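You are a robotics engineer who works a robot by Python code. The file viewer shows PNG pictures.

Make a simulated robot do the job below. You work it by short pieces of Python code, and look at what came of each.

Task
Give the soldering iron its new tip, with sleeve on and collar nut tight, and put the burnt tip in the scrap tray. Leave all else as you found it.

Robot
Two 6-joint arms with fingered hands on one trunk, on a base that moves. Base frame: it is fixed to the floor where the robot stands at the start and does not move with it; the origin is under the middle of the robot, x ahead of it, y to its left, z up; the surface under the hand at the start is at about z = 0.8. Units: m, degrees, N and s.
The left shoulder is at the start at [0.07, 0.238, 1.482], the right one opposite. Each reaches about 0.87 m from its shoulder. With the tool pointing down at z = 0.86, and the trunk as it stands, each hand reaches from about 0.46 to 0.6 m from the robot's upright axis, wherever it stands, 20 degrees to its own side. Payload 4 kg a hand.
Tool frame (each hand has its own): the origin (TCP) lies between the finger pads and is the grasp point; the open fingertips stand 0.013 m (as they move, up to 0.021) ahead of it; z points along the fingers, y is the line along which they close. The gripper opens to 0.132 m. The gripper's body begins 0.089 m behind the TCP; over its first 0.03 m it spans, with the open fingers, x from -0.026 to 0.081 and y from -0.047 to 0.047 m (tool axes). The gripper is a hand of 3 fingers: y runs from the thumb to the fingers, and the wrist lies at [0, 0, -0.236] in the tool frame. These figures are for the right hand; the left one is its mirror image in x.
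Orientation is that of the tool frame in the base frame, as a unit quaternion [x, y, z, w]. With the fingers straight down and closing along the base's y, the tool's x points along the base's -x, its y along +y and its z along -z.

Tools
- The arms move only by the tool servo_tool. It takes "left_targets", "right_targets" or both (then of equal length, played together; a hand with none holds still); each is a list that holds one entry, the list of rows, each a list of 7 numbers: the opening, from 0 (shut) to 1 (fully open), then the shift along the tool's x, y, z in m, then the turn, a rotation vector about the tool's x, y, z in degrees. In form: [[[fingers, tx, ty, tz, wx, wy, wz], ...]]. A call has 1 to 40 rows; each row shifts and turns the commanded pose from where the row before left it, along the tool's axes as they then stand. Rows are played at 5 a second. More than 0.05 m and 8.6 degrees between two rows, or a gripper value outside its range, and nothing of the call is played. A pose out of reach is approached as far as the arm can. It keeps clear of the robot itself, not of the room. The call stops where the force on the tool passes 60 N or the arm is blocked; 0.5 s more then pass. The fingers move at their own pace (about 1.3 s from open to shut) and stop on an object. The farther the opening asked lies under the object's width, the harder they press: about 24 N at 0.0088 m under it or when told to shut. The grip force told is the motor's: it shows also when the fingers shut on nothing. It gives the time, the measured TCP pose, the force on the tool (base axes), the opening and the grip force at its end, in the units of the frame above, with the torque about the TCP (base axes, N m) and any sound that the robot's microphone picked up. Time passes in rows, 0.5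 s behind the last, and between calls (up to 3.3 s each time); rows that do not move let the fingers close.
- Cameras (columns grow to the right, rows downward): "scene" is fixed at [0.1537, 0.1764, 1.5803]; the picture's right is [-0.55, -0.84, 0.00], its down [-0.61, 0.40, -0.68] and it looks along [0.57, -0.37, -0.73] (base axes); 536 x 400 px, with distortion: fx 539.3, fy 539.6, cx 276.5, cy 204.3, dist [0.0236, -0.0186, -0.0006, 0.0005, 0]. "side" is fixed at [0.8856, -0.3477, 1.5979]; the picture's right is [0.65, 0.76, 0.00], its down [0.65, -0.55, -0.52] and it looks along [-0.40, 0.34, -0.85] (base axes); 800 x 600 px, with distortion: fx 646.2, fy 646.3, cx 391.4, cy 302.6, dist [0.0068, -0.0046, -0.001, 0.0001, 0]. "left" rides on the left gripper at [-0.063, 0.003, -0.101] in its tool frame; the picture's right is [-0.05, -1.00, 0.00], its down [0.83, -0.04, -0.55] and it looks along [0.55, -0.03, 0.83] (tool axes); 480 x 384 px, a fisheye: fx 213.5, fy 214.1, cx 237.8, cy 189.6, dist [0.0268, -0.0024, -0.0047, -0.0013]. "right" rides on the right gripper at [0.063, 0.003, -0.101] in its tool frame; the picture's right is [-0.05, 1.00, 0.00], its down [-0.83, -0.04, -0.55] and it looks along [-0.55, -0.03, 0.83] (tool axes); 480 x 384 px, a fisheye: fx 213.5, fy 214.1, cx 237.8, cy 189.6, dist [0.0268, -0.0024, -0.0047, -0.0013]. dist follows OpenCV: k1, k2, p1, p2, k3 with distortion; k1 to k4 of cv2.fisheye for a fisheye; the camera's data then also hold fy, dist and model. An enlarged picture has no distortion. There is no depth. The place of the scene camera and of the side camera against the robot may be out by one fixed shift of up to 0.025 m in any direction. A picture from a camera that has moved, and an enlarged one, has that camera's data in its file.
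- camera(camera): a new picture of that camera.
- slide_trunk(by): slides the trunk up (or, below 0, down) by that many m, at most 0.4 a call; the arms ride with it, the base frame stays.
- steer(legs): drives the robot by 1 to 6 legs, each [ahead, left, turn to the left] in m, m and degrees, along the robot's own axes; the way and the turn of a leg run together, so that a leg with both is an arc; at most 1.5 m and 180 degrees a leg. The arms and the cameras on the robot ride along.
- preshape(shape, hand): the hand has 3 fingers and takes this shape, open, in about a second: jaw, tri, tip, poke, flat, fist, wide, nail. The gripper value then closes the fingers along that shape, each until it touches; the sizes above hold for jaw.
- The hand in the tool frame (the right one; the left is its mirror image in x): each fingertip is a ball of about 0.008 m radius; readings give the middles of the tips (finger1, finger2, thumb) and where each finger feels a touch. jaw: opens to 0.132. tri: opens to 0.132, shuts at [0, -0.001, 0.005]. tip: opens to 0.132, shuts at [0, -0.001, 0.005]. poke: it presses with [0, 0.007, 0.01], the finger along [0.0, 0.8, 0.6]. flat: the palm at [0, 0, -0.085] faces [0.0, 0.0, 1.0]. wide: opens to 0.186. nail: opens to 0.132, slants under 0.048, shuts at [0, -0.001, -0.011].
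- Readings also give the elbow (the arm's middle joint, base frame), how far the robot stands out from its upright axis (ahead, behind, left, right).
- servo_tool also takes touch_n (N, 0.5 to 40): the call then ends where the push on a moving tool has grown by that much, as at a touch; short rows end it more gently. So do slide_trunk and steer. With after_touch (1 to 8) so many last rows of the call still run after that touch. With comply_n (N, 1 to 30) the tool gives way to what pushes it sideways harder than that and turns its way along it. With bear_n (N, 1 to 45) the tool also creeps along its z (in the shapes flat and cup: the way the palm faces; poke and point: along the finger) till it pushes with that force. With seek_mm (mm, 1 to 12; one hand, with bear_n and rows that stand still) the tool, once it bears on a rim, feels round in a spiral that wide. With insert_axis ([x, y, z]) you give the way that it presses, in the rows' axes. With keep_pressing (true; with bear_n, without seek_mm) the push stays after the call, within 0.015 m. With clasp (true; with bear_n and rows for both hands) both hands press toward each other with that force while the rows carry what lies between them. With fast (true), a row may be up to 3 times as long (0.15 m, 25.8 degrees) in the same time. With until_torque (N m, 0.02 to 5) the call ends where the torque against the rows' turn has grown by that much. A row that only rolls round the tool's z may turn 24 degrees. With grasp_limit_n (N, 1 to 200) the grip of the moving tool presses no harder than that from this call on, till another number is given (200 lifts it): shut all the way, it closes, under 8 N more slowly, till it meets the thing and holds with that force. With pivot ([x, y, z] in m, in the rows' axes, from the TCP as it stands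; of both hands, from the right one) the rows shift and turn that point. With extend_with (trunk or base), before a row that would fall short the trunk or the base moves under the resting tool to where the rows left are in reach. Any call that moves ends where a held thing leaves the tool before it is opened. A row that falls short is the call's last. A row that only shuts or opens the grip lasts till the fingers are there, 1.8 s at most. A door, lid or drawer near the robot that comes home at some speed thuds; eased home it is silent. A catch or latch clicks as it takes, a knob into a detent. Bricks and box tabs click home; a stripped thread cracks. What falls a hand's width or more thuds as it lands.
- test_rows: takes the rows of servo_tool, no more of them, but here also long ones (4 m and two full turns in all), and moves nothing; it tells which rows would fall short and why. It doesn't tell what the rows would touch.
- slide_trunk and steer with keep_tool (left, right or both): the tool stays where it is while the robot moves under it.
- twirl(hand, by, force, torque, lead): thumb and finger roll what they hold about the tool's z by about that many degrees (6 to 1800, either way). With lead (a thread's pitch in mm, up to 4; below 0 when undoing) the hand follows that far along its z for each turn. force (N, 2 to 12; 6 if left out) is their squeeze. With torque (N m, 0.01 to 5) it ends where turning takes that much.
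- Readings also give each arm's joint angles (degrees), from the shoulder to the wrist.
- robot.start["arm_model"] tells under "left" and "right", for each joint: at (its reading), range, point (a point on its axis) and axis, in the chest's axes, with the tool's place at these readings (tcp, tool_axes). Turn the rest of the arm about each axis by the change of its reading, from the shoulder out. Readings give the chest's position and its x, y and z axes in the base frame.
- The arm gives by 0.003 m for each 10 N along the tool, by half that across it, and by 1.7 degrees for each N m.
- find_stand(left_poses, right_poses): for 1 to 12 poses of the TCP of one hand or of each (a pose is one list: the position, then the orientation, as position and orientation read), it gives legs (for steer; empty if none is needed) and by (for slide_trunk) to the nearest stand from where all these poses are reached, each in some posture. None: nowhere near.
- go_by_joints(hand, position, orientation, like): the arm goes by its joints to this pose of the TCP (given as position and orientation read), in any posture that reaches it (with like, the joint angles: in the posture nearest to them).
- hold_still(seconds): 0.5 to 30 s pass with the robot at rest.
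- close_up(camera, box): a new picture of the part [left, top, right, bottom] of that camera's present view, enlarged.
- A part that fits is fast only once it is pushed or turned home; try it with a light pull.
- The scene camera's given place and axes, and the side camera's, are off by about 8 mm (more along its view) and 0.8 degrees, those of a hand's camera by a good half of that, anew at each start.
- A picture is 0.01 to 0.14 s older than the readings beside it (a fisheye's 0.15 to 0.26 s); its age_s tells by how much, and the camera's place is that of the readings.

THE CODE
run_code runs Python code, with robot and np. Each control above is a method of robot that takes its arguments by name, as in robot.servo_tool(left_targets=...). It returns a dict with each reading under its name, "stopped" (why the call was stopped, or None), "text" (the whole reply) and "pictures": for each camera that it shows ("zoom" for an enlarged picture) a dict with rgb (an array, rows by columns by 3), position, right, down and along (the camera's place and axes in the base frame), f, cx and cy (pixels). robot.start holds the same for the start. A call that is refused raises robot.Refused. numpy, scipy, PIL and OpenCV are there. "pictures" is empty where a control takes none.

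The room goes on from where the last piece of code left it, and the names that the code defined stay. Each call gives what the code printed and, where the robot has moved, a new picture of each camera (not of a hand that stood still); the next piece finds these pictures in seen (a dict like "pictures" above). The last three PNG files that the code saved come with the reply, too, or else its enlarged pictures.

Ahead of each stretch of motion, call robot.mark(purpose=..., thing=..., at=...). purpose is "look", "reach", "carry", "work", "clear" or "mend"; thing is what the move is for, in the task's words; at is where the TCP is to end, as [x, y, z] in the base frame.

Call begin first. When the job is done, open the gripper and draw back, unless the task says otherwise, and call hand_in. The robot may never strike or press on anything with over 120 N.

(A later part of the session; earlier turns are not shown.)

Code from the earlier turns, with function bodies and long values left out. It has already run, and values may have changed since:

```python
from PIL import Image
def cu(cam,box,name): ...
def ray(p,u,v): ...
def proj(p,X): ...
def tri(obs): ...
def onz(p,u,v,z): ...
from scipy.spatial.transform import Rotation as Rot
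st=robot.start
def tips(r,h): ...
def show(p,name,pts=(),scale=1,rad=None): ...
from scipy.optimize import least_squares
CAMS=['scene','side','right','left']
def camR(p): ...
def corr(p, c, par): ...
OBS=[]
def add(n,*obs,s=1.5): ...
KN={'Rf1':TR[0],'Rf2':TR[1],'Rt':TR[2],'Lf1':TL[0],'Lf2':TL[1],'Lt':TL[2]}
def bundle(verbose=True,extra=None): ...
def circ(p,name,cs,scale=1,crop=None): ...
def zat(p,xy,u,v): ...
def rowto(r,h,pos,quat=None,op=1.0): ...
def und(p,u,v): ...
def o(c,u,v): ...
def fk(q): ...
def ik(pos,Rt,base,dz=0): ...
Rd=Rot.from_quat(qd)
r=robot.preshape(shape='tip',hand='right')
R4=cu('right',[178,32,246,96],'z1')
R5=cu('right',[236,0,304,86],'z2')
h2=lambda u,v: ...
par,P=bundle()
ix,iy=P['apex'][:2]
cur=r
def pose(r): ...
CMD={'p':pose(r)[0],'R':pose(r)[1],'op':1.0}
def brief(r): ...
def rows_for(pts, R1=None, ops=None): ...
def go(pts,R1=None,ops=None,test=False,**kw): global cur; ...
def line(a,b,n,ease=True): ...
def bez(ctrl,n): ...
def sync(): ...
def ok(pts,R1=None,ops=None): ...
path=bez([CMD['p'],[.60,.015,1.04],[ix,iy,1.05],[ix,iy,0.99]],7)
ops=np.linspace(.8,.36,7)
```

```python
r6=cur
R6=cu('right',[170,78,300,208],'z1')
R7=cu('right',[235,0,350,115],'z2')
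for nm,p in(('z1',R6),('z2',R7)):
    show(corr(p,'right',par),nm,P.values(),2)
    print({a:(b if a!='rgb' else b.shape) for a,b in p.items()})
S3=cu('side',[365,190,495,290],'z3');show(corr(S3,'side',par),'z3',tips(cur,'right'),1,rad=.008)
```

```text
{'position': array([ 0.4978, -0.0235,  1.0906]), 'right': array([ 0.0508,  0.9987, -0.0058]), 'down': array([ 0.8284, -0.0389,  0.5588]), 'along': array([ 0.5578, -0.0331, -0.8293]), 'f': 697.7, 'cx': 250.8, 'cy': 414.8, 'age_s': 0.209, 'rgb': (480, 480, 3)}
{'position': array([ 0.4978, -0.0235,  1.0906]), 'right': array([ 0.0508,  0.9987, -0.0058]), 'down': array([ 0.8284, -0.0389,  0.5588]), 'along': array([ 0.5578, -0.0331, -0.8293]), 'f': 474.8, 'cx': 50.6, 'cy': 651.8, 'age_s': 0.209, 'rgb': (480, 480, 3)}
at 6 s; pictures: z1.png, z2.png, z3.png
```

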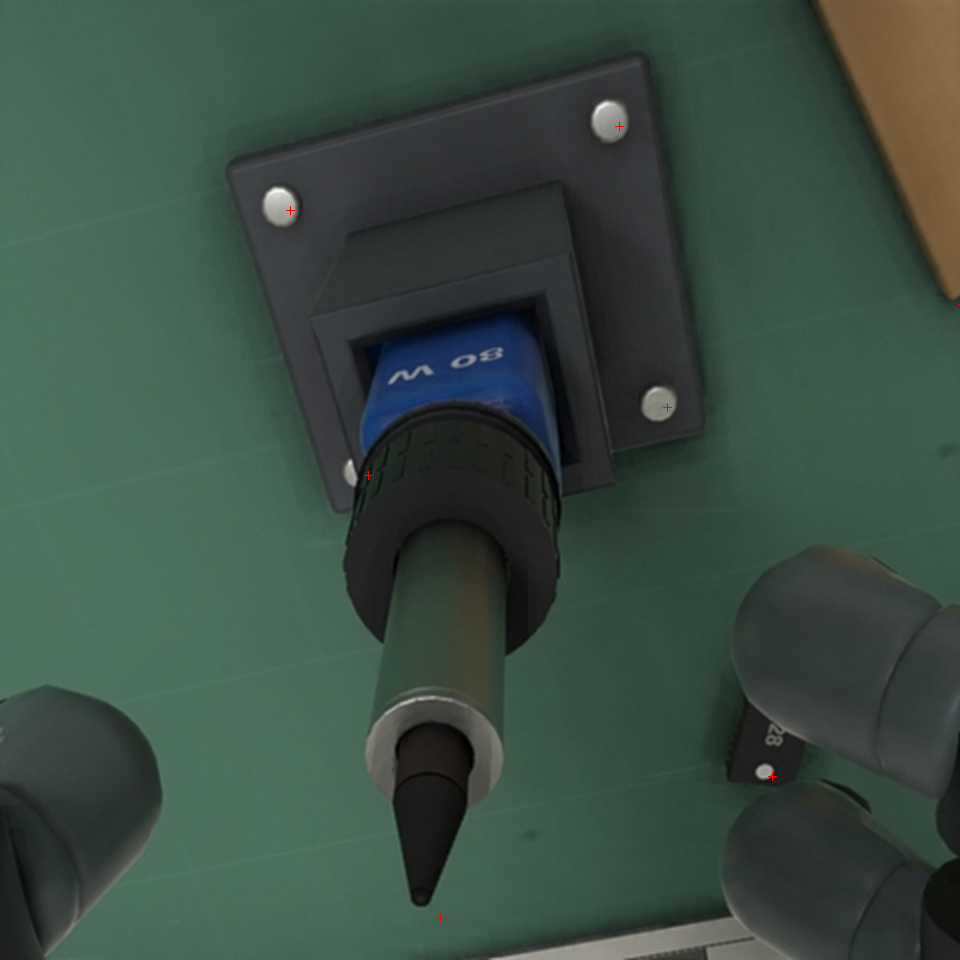

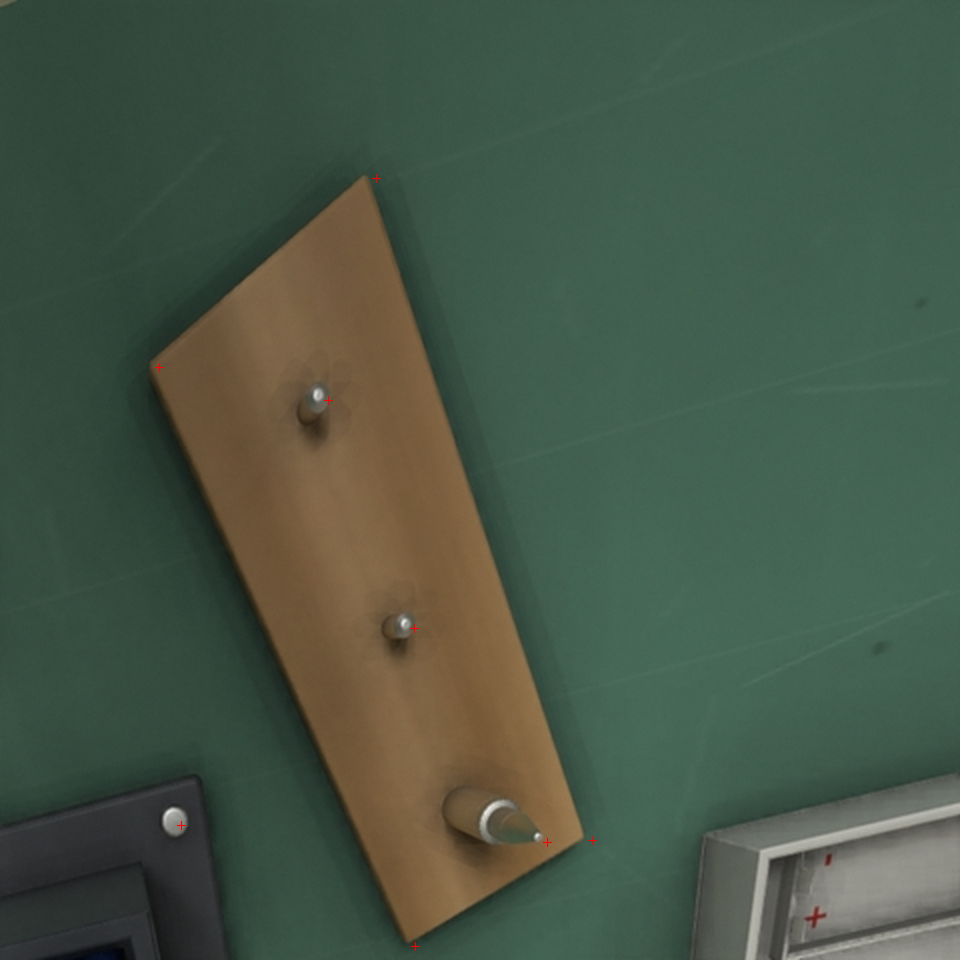

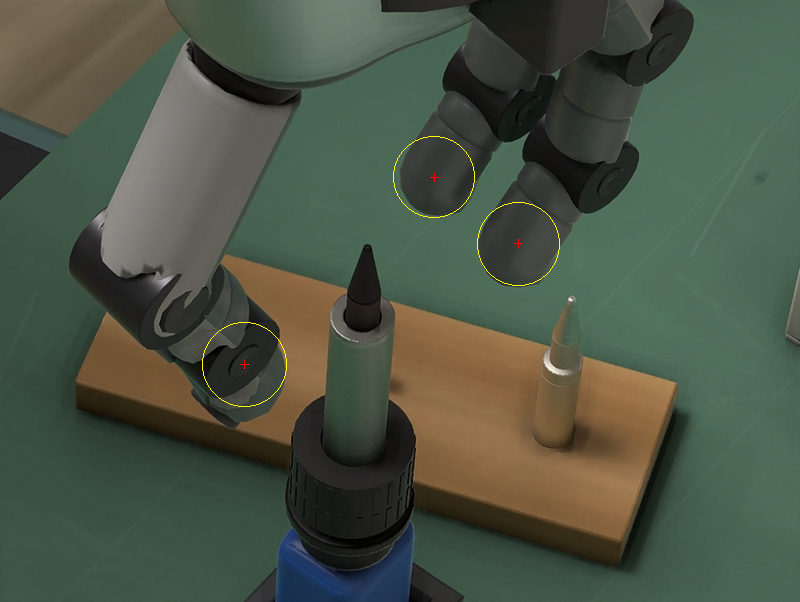

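```python
for n,uv in dict(apex=(421,899),sA=(280,206),sD=(609,120),sC=(659,404),mcu=(764,772)).items(): add(n,('right',R6,*h2(*uv)),s=1.2)
for n,uv in dict(peg3=(318,396),peg2=(404,625),newapex=(539,837),b1=(366,175),b2=(150,364),b3=(407,943),b4=(584,837)).items(): add(n,('right',R7,*h2(*uv)),s=1.2)
add('S3f1',('side',S3,437,178),s=5);add('S3f2',('side',S3,520,243),s=5)
KN['S3f1'],KN['S3f2']=tips(r6,'right')[:2]
def shotkey(p): return tuple(np.round(p['position'],4))
def corr2(p,c,par,shots):
    q=corr(p,c,par)
    k=shotkey(p)
    if k in shots:
        s=shots[k];Rr=Rot.from_rotvec(s[3:])
        piv=np.array(p['position'])+camR(p)@TCPC
        q['position']=piv+Rr.apply(q['position']-piv)+s[:3]
        for a in('right','down','along'): q[a]=Rr.apply(q[a])
    return q
TCPC=camR(R6).T@(np.array(r6['right_position'])-R6['position'])
def bundle2(verbose=True):
    names=sorted({o[0] for o in OBS if o[0] not in KN})
    sk=sorted({shotkey(o[2]) for o in OBS if o[1]=='right'})
    X0=[P[n] if n in P else tri([(o[2],o[3],o[4]) for o in OBS if o[0]==n])[0] for n in names]
    n0=27+6*len(sk)
    x0=np.concatenate([np.ravel([par[c] for c in CAMS]),np.zeros(n0-24),np.ravel(X0)])
    def unpack(x):
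        pa={c:x[6*i:6*i+6] for i,c in enumerate(CAMS)}
        Q=dict(KN);Q.update({n:x[n0+3*i:n0+3+3*i] for i,n in enumerate(names)})
        return pa,x[24:27],Q,{k:x[27+6*i:33+6*i] for i,k in enumerate(sk)}
    def res(x):
        pa,sh,Q,shots=unpack(x);r=[];cache={}
        for n,c,p,u,v,s in OBS:
            if id(p) not in cache: cache[id(p)]=corr2(p,c,pa,shots)
            r+=list((proj(cache[id(p)],Q[n])-[u,v])/s)
        for c in CAMS:
            if c in('scene','side'):
                R=camR(st['pictures'][c]);r+=list((pa[c][:3]-R.T@sh)/np.array([.005,.005,.008]))+list(pa[c][3:]/np.radians(.5))
            else: r+=list(pa[c][:3]/np.array([.003,.003,.004]))+list(pa[c][3:]/np.radians(.3))
        r+=list(sh/.012)
        for s in shots.values(): r+=list(s[:3]/.0007)+list(s[3:]/np.radians(.15))
        zs=np.array([Q[k][2] for k in('sA','sB','sC','sD')]);r+=list((zs-zs.mean())/.0003)
        zs=np.array([Q[k][2] for k in('b1','b2','b3','b4')]);r+=list((zs-zs.mean())/.0003)
        r.append((Q['peg2'][2]-Q['peg3'][2])/.0003)
        return np.array(r)
    sol=least_squares(res,x0,x_scale=.001)
    pa,sh,Q,shots=unpack(sol.x)
    sd=np.sqrt(np.diag(np.linalg.inv(sol.jac.T@sol.jac)))
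    if verbose:
        print('cost',sol.cost,'n',len(sol.fun)-len(x0),'shift',sh)
        for i,c in enumerate(CAMS): print(c,pa[c][:3]*1000,np.degrees(pa[c][3:]),sd[6*i:6*i+3]*1000)
        for k,s in shots.items(): print('shot',s[:3]*1000,np.degrees(s[3:]))
        for i,n in enumerate(names): print(n,Q[n],sd[n0+3*i:n0+3+3*i]*1000)
        for i,o_ in enumerate(OBS):
            e=sol.fun[2*i:2*i+2]
            if np.abs(e).max()>1.8: print('  resid',o_[0],o_[1],e*o_[5])
    return pa,Q,shots
par,P,shots=bundle2()
print(np.array(cur['right_position'])+shots[shotkey(R6)][:3])
show(corr2(R6,'right',par,shots),'z1',list(tips(r6,'right')+shots[shotkey(R6)][:3])+[P['apex']],2,rad=.008)
```

```text
cost 18.38101373298195 n 134 shift [-0.0011  0.0026 -0.0136]
scene [-2.617  15.9539 10.9541] [-0.3412  0.3347 -0.4524] [2.9514 3.1987 2.5651]
side [0.9207 6.2762 5.4719] [-0.0657 -0.2353 -0.2486] [2.0652 2.1669 1.9244]
right [ 4.7505 -1.1062 -0.2464] [ 0.0282  0.0132 -0.5528] [0.8555 0.9573 0.8903]
left [ 0.9212  3.8256 -6.4419] [-0.136  -0.2025  0.2371] [1.4558 1.1807 1.1345]
shot [-0.3874 -0.2384 -0.3612] [-0.0963  0.0026  0.1058]
shot [0.4297 0.8053 0.2701] [0.0773 0.033  0.0152]
shot [ 0.0395 -0.3132  0.0612] [-0.0587 -0.0563 -0.0176]
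apex [ 0.5633 -0.0281  1.0019] [0.5976 0.6085 0.9158]
b1 [0.4203 0.034  0.814 ] [1.029  0.8469 1.474 ]
b2 [ 0.4451 -0.0083  0.814 ] [0.9542 0.7844 1.4587]
b3 [0.5649 0.0618 0.814 ] [0.8509 0.8455 1.4507]
b4 [0.5399 0.1042 0.814 ] [0.8806 0.918  1.4605]
mcu [0.6712 0.0336 0.8102] [0.8657 0.8636 1.4859]
newapex [0.5313 0.0707 0.8681] [0.763  0.7728 1.2615]
peg2 [0.4926 0.0478 0.828 ] [0.8581 0.7953 1.396 ]
peg3 [0.454  0.0252 0.828 ] [0.8961 0.771  1.3961]
sA [ 0.5437 -0.0637  0.8125] [0.8567 0.7479 1.3808]
sB [ 0.5946 -0.054   0.8125] [0.8622 0.7809 1.3851]
sC [0.583  0.0067 0.8125] [0.8419 0.7828 1.3857]
sD [ 0.5321 -0.0031  0.8124] [0.8402 0.75   1.3813]
[ 0.5623 -0.0253  0.9908]
at 6 s; pictures: z1.png
```

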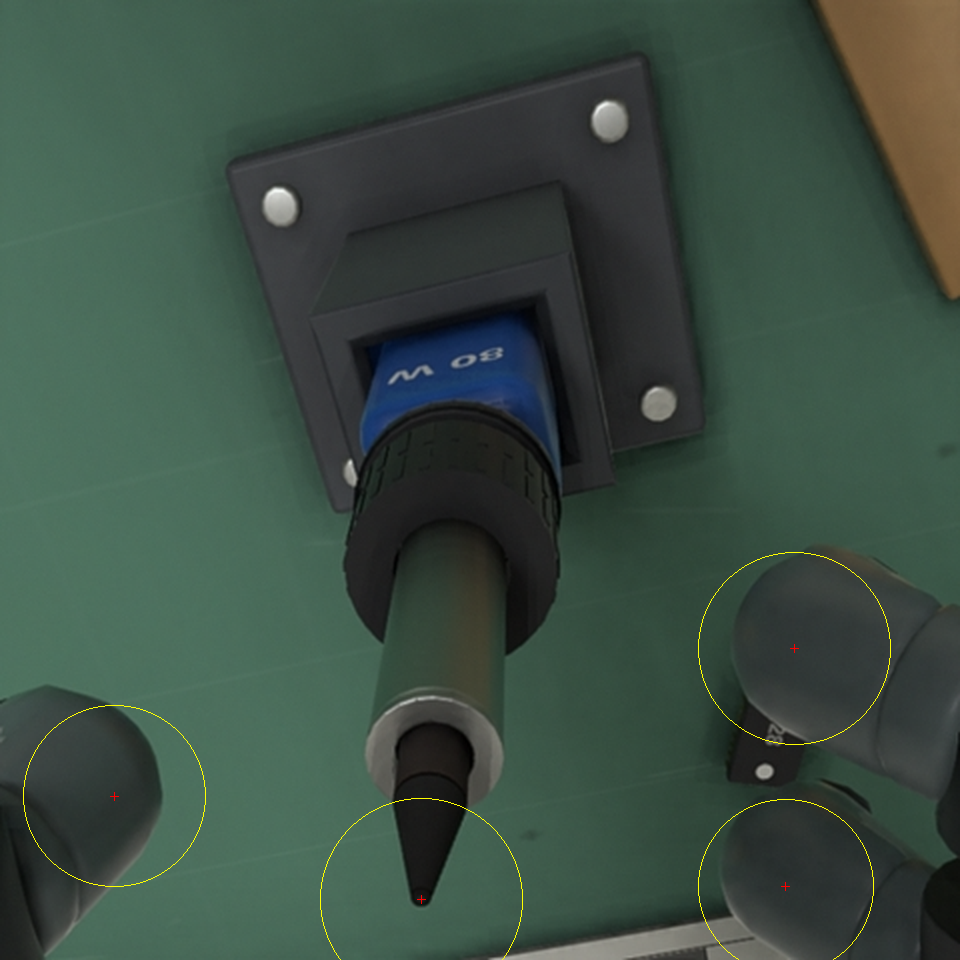

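```python
a=cu('side',[510,358,575,398],'z1')
im=Image.fromarray(a['rgb']);print(im.size,a['f'])
im.crop((100,150,600,480)).resize((1500,990),Image.LANCZOS).save('z1.png')
```

```text
(800, 602) 7965.8
at 6 s; pictures: z1.png
```

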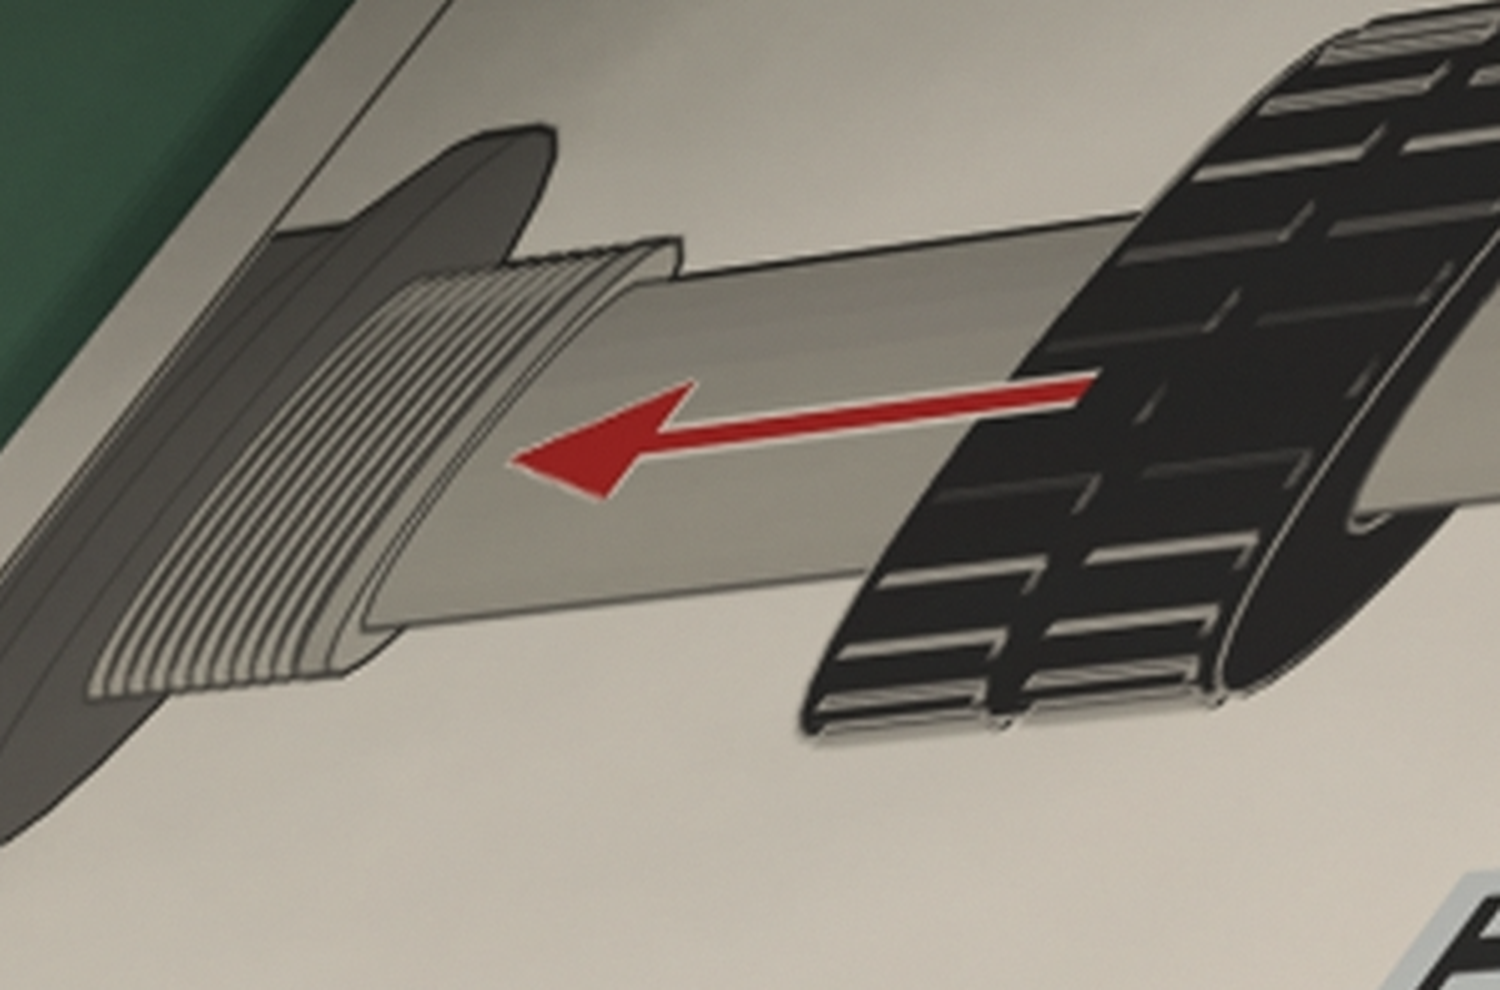

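```python
ix,iy=P['apex'][:2]
CMD['p']=np.array(r6['right_position'])+shots[shotkey(R6)][:3]
path=bez([CMD['p'],[ix,iy,.97],[ix,iy,.94],[ix,iy,.9345]],4)
go(path,None,[.32,.29,.27,.26])
```

```text
stopped: None
   clock: 7.7
   right_position: [0.5633, -0.0297, 0.9339]
   right_orientation: [0.001, 1.0, -0.002, 0.003]
   right_wrist_force: [-0.1, -0.7, -0.6]
   right_wrist_torque: [0.02, 0.03, -0.02]
   right_width: 0.0329
   right_finger_force: 0.2
   right_fingertips: [[0.0125, 0.0254, 0.0063], [-0.0123, 0.0251, 0.0059], [0.0001, -0.0258, 0.0041]]
   right_joint angles: [12.4, 12.2, 0.0, 80.8, 11.5, -93.1, -69.4]
   right joints allow a turn about the tool's z of: [240.0, -100.0]
at 8 s; pictures: scene, right, side
```

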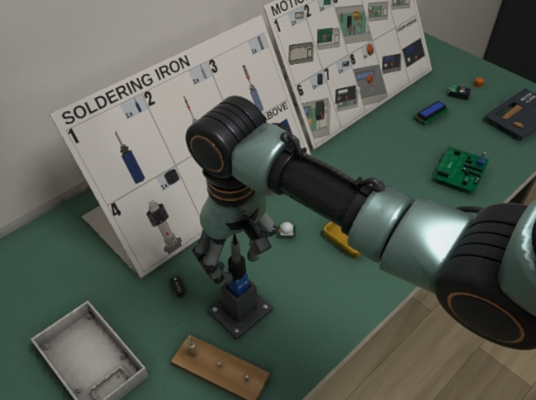

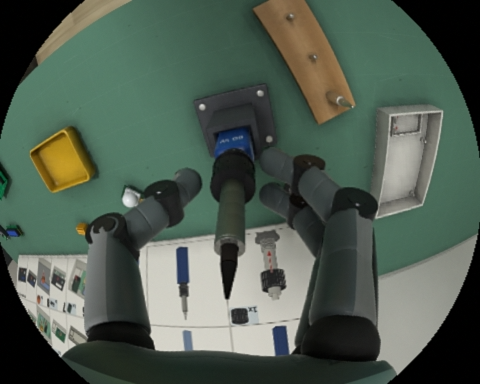

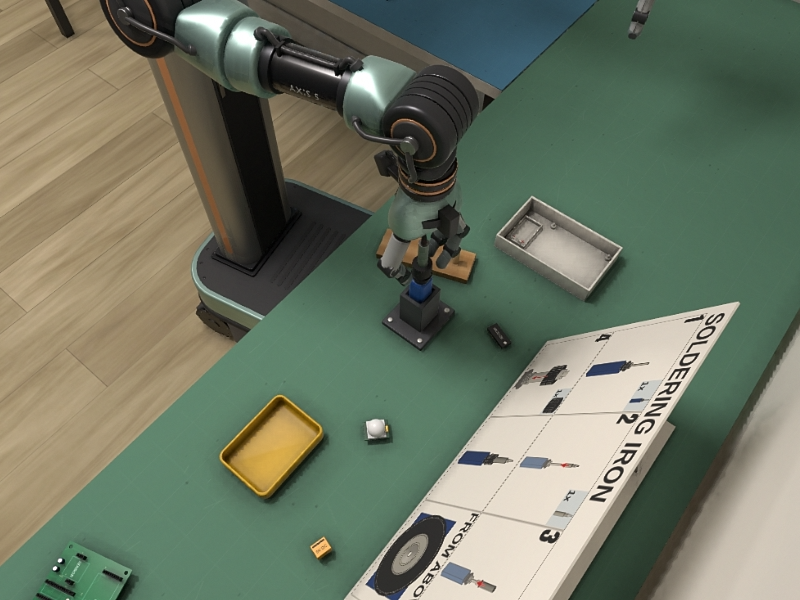

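```python
r8=cur
R8=cu('right',[170,80,300,210],'z1');show(corr(R8,'right',par),'z1',list(P.values())+list(tips(cur,'right')),2)
R9=cu('right',[180,190,290,310],'z2');show(corr(R9,'right',par),'z2',[P['apex']],2)
S4=cu('side',[375,215,475,305],'z3');show(corr(S4,'side',par),'z3',tips(cur,'right'),1,rad=.008)
```

```text
at 8 s; pictures: z1.png, z2.png, z3.png
```

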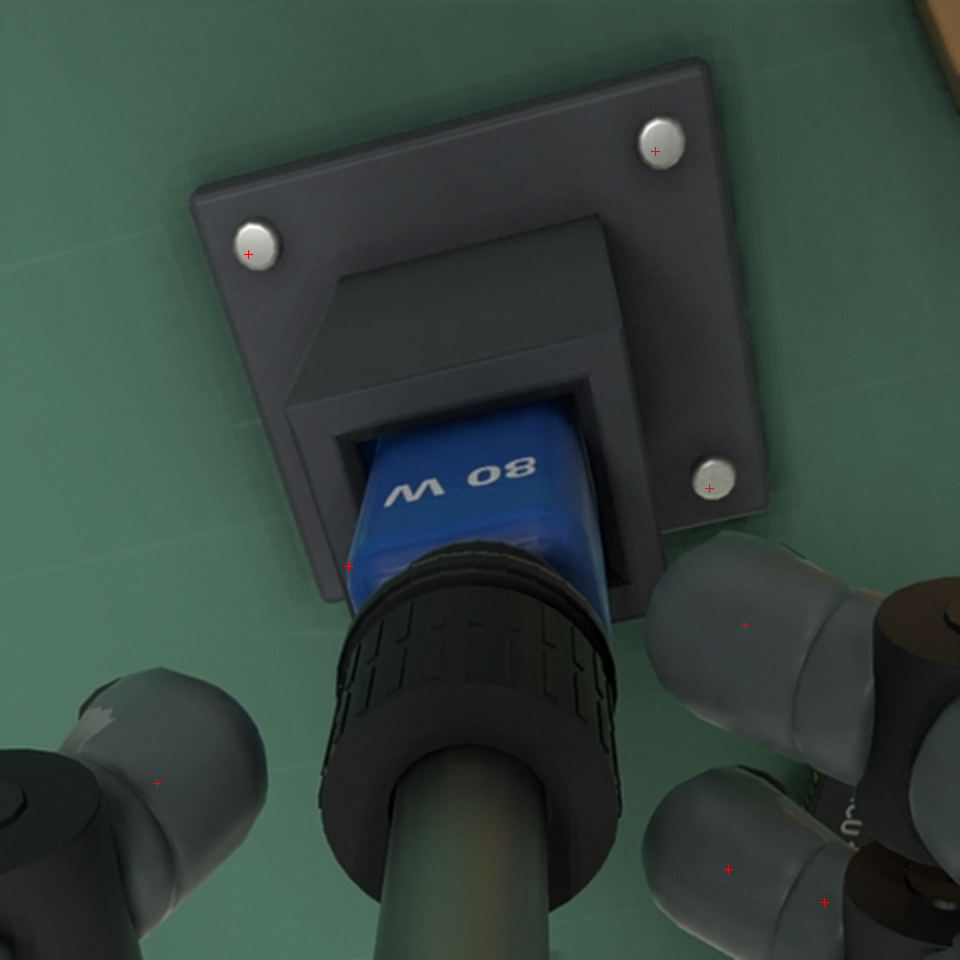

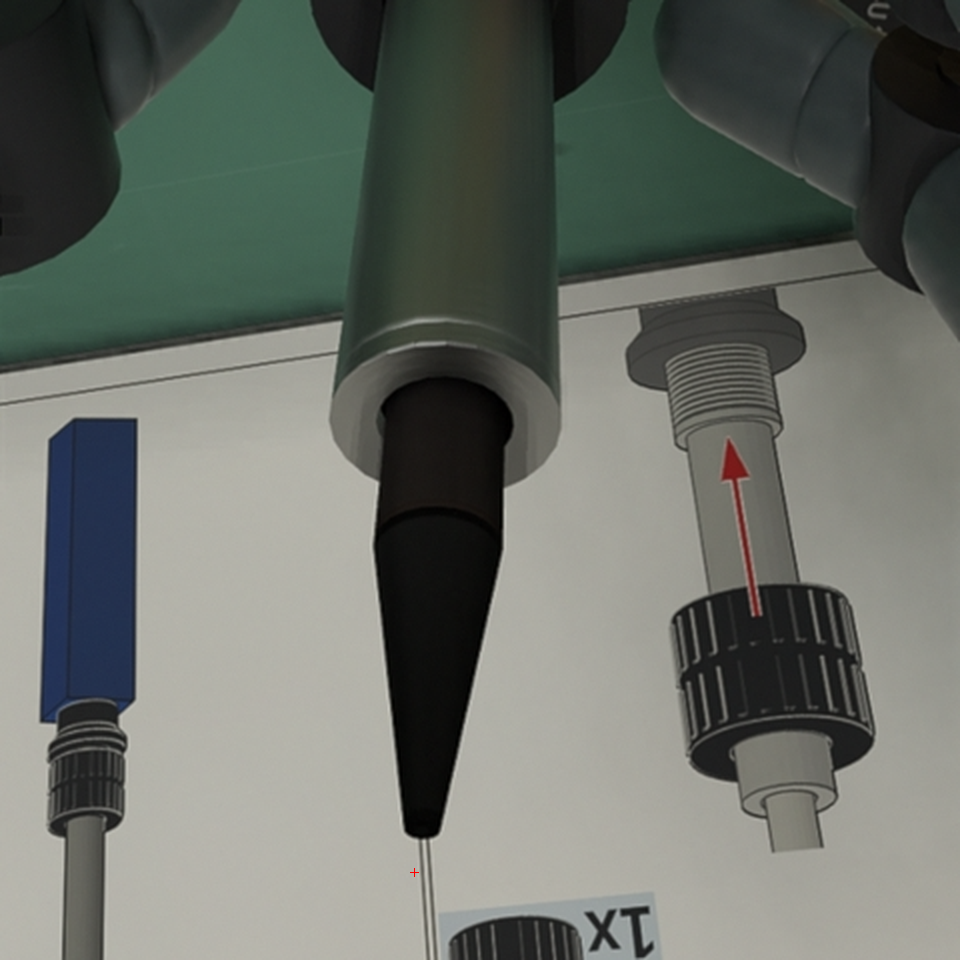

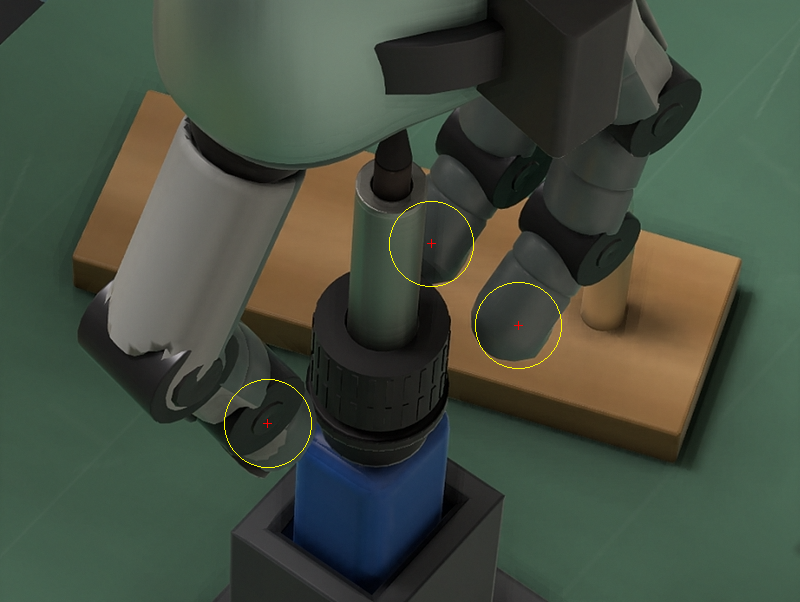

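```python
for n,uv in dict(sA=(256,245),sD=(661,142),sC=(713,478)).items(): add(n,('right',R8,*h2(*uv)),s=1.2)
add('apex',('right',R9,*h2(422,826)),s=2)
par,P,shots=bundle2()
print(np.array(cur['right_position'])+shots[shotkey(R8)][:3])
q=corr2(R8,'right',par,shots);ix,iy=P['apex'][:2]
circ(q,'z1',[(ix,iy,.9372,.0124),(ix,iy,.9195,.0124)],2)
q=corr2(R9,'right',par,shots)
circ(q,'z2',[(ix,iy,.9372,.0124),(ix,iy,.979,.0063)],2)
```

```text
cost 20.94330371394939 n 142 shift [-0.0008  0.0026 -0.0132]
scene [-2.5863 15.5133  9.932 ] [-0.3983  0.332  -0.4649] [2.9204 3.1452 2.5234]
side [1.1215 6.5789 5.0227] [-0.0493 -0.2498 -0.2497] [2.0029 2.131  1.905 ]
right [ 4.8515 -0.7559 -0.4553] [ 0.0556 -0.0135 -0.5834] [0.7659 0.9324 0.8274]
left [ 0.5277  3.7104 -6.4449] [-0.1558 -0.2339  0.2213] [1.4451 1.1788 1.124 ]
shot [-0.4744 -0.298  -0.5055] [-0.1012  0.025   0.1235]
shot [ 0.0475  0.9653 -0.1743] [0.1188 0.0353 0.0113]
shot [ 0.6    -0.3435  0.7793] [-0.0971 -0.011  -0.0026]
shot [-0.167  -0.1263 -0.1106] [-0.01   -0.041  -0.0265]
apex [ 0.5632 -0.0279  1.0015] [0.5931 0.6012 0.9018]
b1 [0.4198 0.0343 0.8134] [0.973  0.8284 1.4429]
b2 [ 0.4446 -0.0081  0.8133] [0.9057 0.7706 1.4281]
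b3 [0.5647 0.0621 0.8133] [0.819  0.8247 1.4186]
b4 [0.5396 0.1047 0.8133] [0.8457 0.892  1.4289]
mcu [0.6711 0.0339 0.8095] [0.8394 0.846  1.4444]
newapex [0.531  0.0711 0.8676] [0.7351 0.7531 1.2354]
peg2 [0.4923 0.0481 0.8274] [0.82   0.7759 1.3681]
peg3 [0.4536 0.0255 0.8274] [0.852  0.7544 1.3685]
sA [ 0.5434 -0.0635  0.8119] [0.8101 0.7201 1.3363]
sB [ 0.5944 -0.0538  0.8118] [0.8378 0.7693 1.3438]
sC [0.5827 0.007  0.8118] [0.8022 0.7503 1.3401]
sD [ 0.5318 -0.0028  0.8118] [0.7934 0.7235 1.3392]
[ 0.5639 -0.03    0.9347]
at 8 s; pictures: z1.png, z2.png
```

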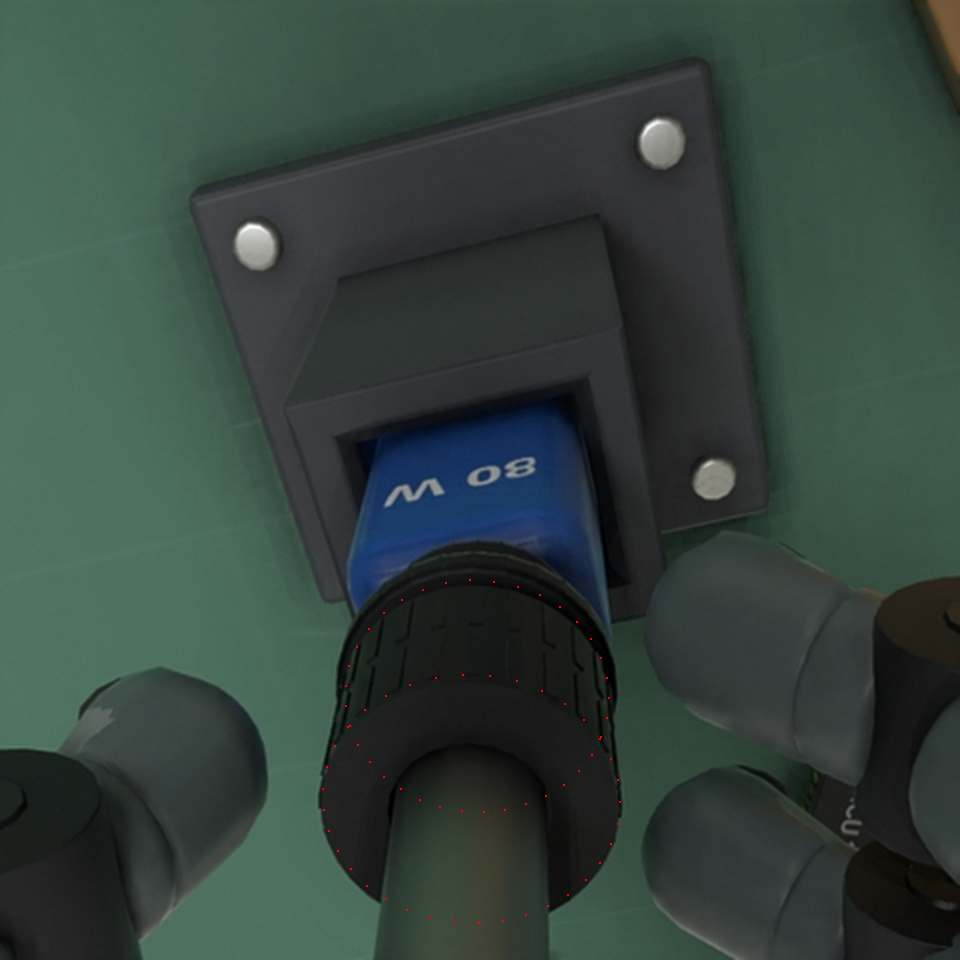

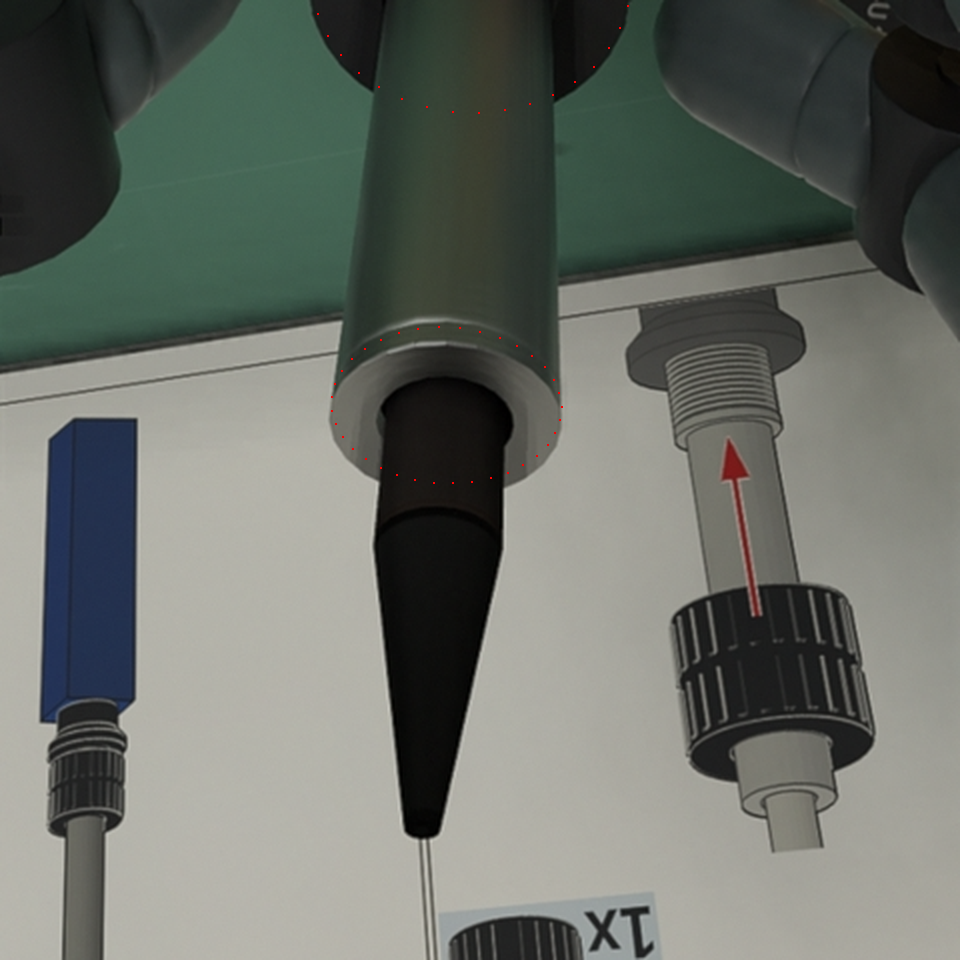

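```python
robot.mark(purpose='work',thing='collar nut',at=[float(ix),float(iy),0.938])
cur=robot.twirl(hand='right',by=-720,force=8,lead=-1.0)
brief(cur)
S5=cu('side',[375,215,475,305],'z1')
R10=cu('right',[170,80,300,210],'z2')
```

```text
stopped: None
   clock: 66.4
   right_position: [0.5636, -0.0288, 0.937]
   right_orientation: [0.0, 1.0, 0.003, 0.005]
   right_wrist_force: [0.0, 0.1, 0.4]
   right_mean force: [0.03, -0.03, -0.41]
   right_wrist_torque: [-0.01, 0.0, 0.0]
   right_width: 0.0227
   right_finger_force: 0.1
   right_fingertips: [[0.0122, 0.0185, 0.0047], [-0.0119, 0.0199, 0.0048], [0.0002, -0.0206, 0.0044]]
   right_joint angles: [12.4, 12.6, 0.0, 81.3, 12.4, -93.2, -69.2]
   fingers rolled: -720.0
   strokes: 5
at 66 s; pictures: scene, right, side, z1.png, z2.png
```

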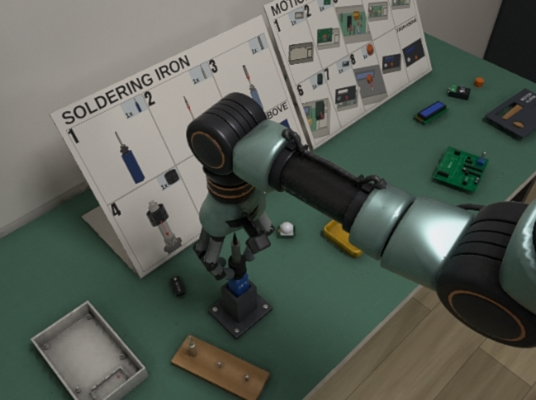

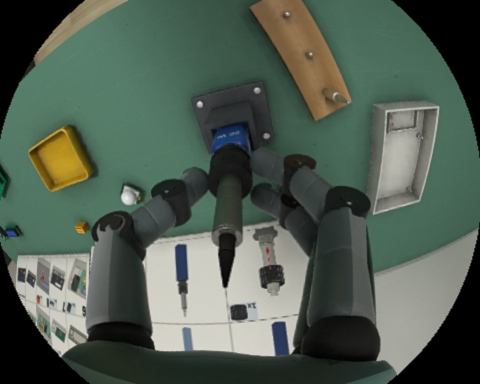

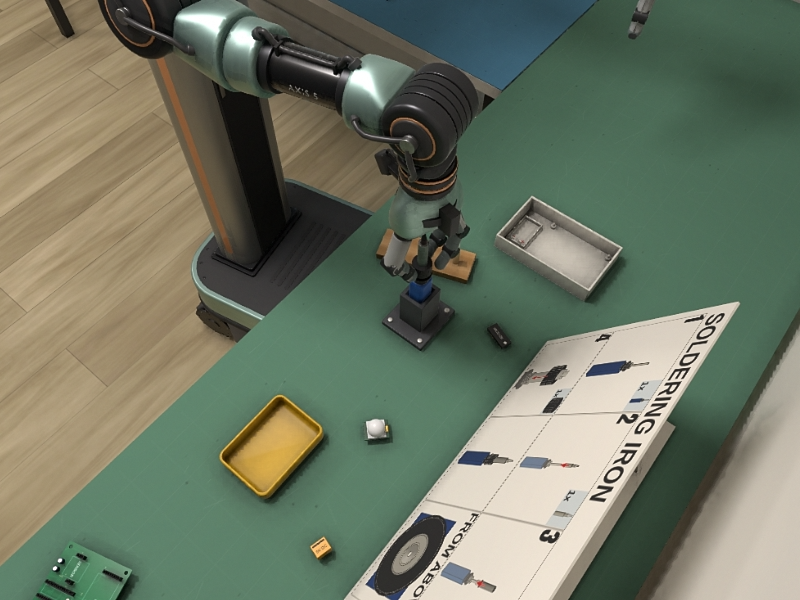

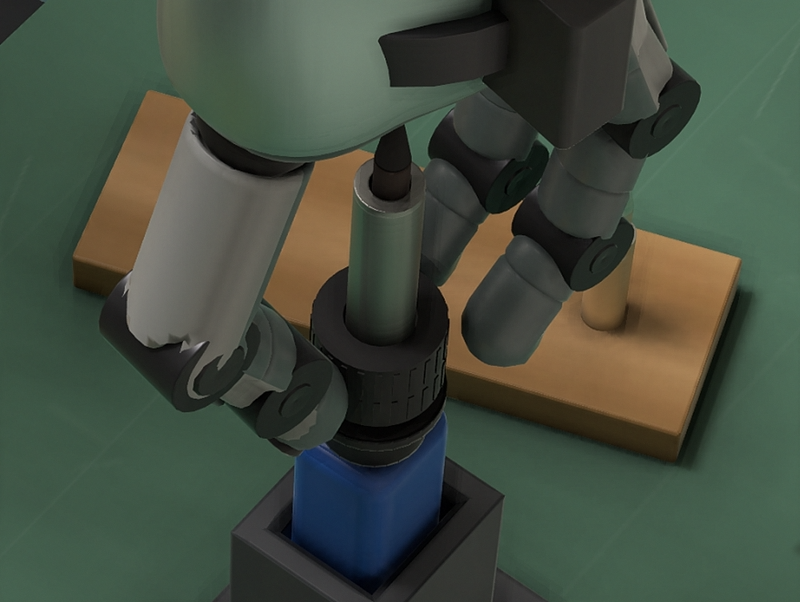

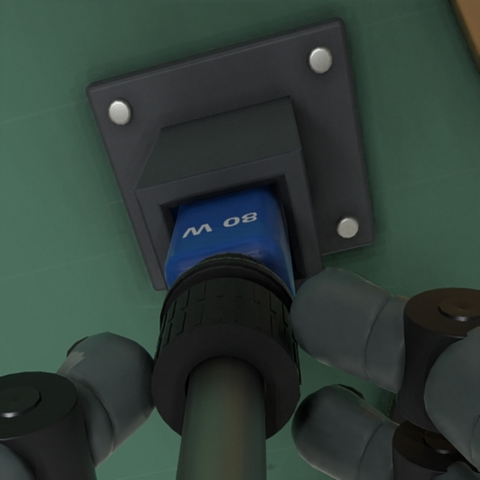

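```python
def side_by_side(ps,box,name,scale=3,gain=2.0):
    ims=[Image.fromarray(np.clip((p['rgb']/255.)**(1/gain)*255,0,255).astype('uint8')).crop(box) for p in ps]
    w,h=ims[0].size
    out=Image.new('RGB',(w*len(ims)*scale,h*scale))
    for i,im in enumerate(ims): out.paste(im.resize((w*scale,h*scale),Image.LANCZOS),(i*w*scale,0))
    out.save(name+'.png')
side_by_side([S4,S5],(295,150,465,490),'z1')
S4c=corr(S4,'side',par);print(proj(S4c,[ix,iy,.937]),proj(S4c,[ix,iy,.947]))
```

```text
[382.5107 321.6203] [384.6825 290.1045]
at 66 s; pictures: z1.png
```

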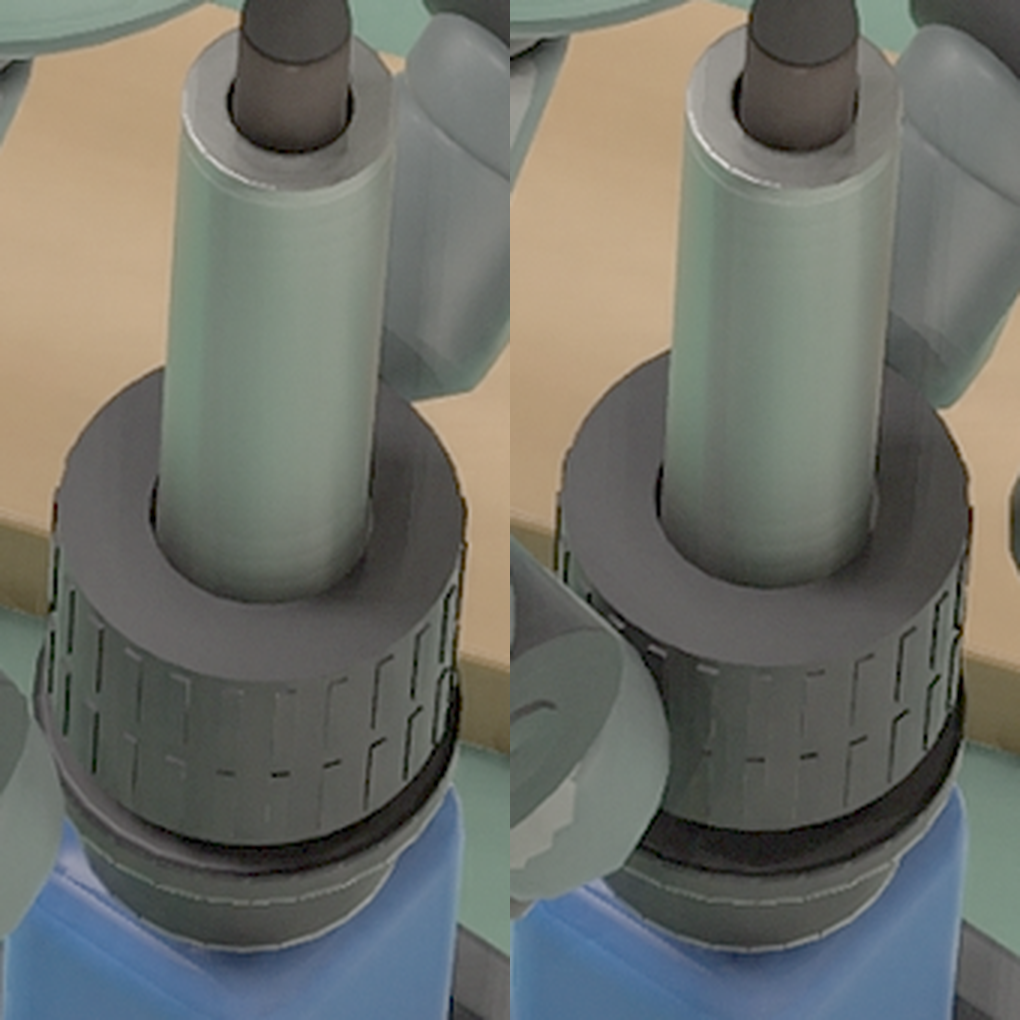

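```python
cur=robot.twirl(hand='right',by=-1440,force=8,lead=-1.0)
brief(cur)
S6=cu('side',[375,215,475,305],'z1')
side_by_side([S4,S6],(295,150,465,490),'z1')
R11=cu('right',[170,80,300,210],'z2')
```

```text
stopped: it has come off its thread and is still held
   clock: 136.4
   right_position: [0.5651, -0.0258, 0.9456]
   right_orientation: [-0.643, 0.766, 0.002, 0.008]
   right_wrist_force: [-0.9, 0.4, 0.9]
   right_wrist_torque: [0.03, -0.03, -0.01]
   right_width: 0.0169
   right_finger_force: 6.9
   right_fingertips: [[0.0117, 0.0147, 0.0054], [-0.0119, 0.0138, 0.0049], [-0.0005, -0.0174, 0.0038]]
   right_touch: [[0.0071, 0.0116, 0.005], [-0.0084, 0.0095, 0.0053], [0.0006, -0.0116, 0.004]]
   right_joint angles: [12.4, 12.8, 0.0, 82.9, 13.0, -94.5, -148.9]
   fingers rolled: -980.0
   strokes: 6
   stopped: it has come off its thread and is still held
at 136 s; pictures: scene, right, side, z1.png, z2.png
```

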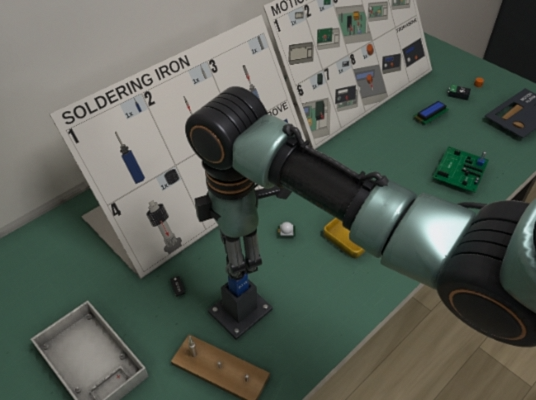

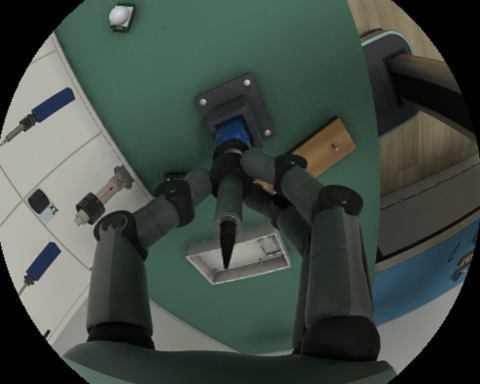

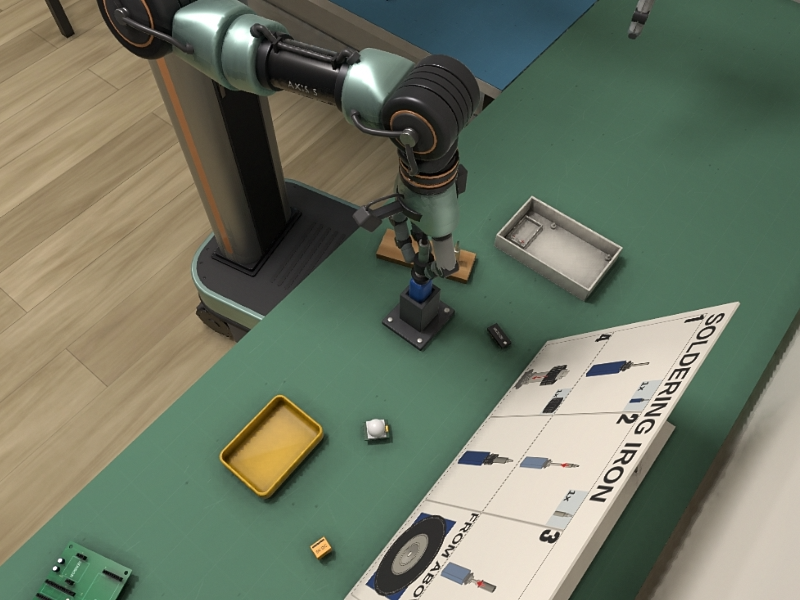

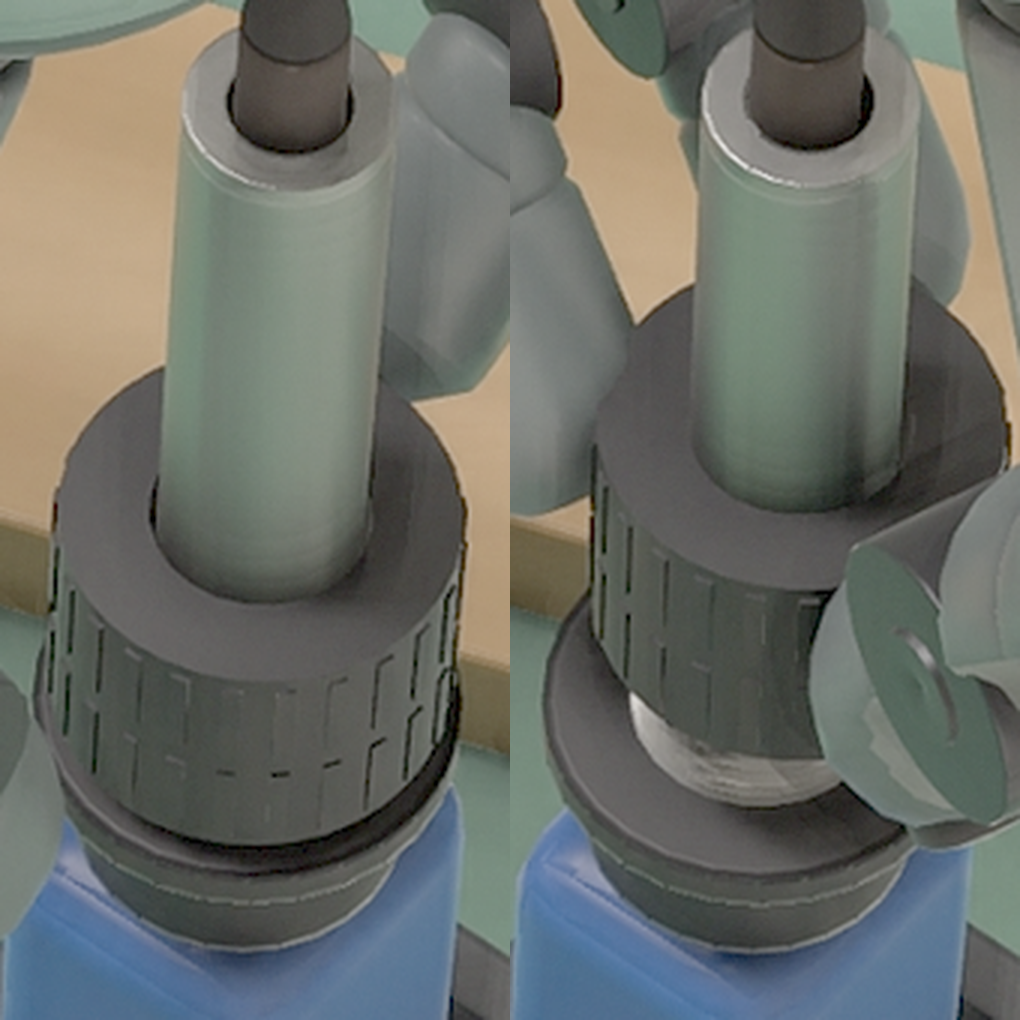

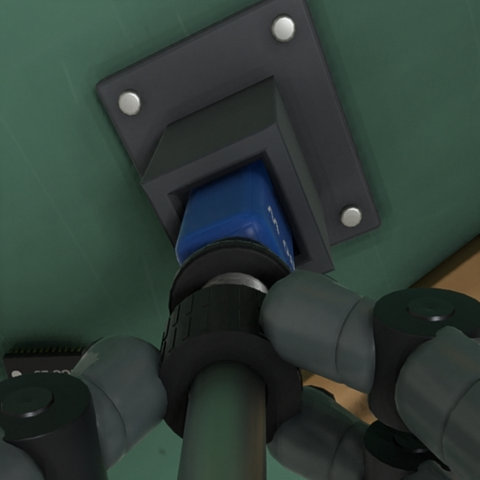

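```python
r11=cur
for n,uv in dict(sB=(129,103),sA=(283,28),sD=(351,216)).items(): add(n,('right',R11,*uv),s=1.2)
R12=cu('right',[180,170,290,290],'z2');show(corr(R12,'right',par),'z2',[P['apex']],2)
R13=cu('right',[280,105,370,195],'z3');show(corr(R13,'right',par),'z3',P.values(),2)
show(corr(R11,'right',par),'z1',P.values(),2)
```

```text
at 136 s; pictures: z2.png, z3.png, z1.png
```

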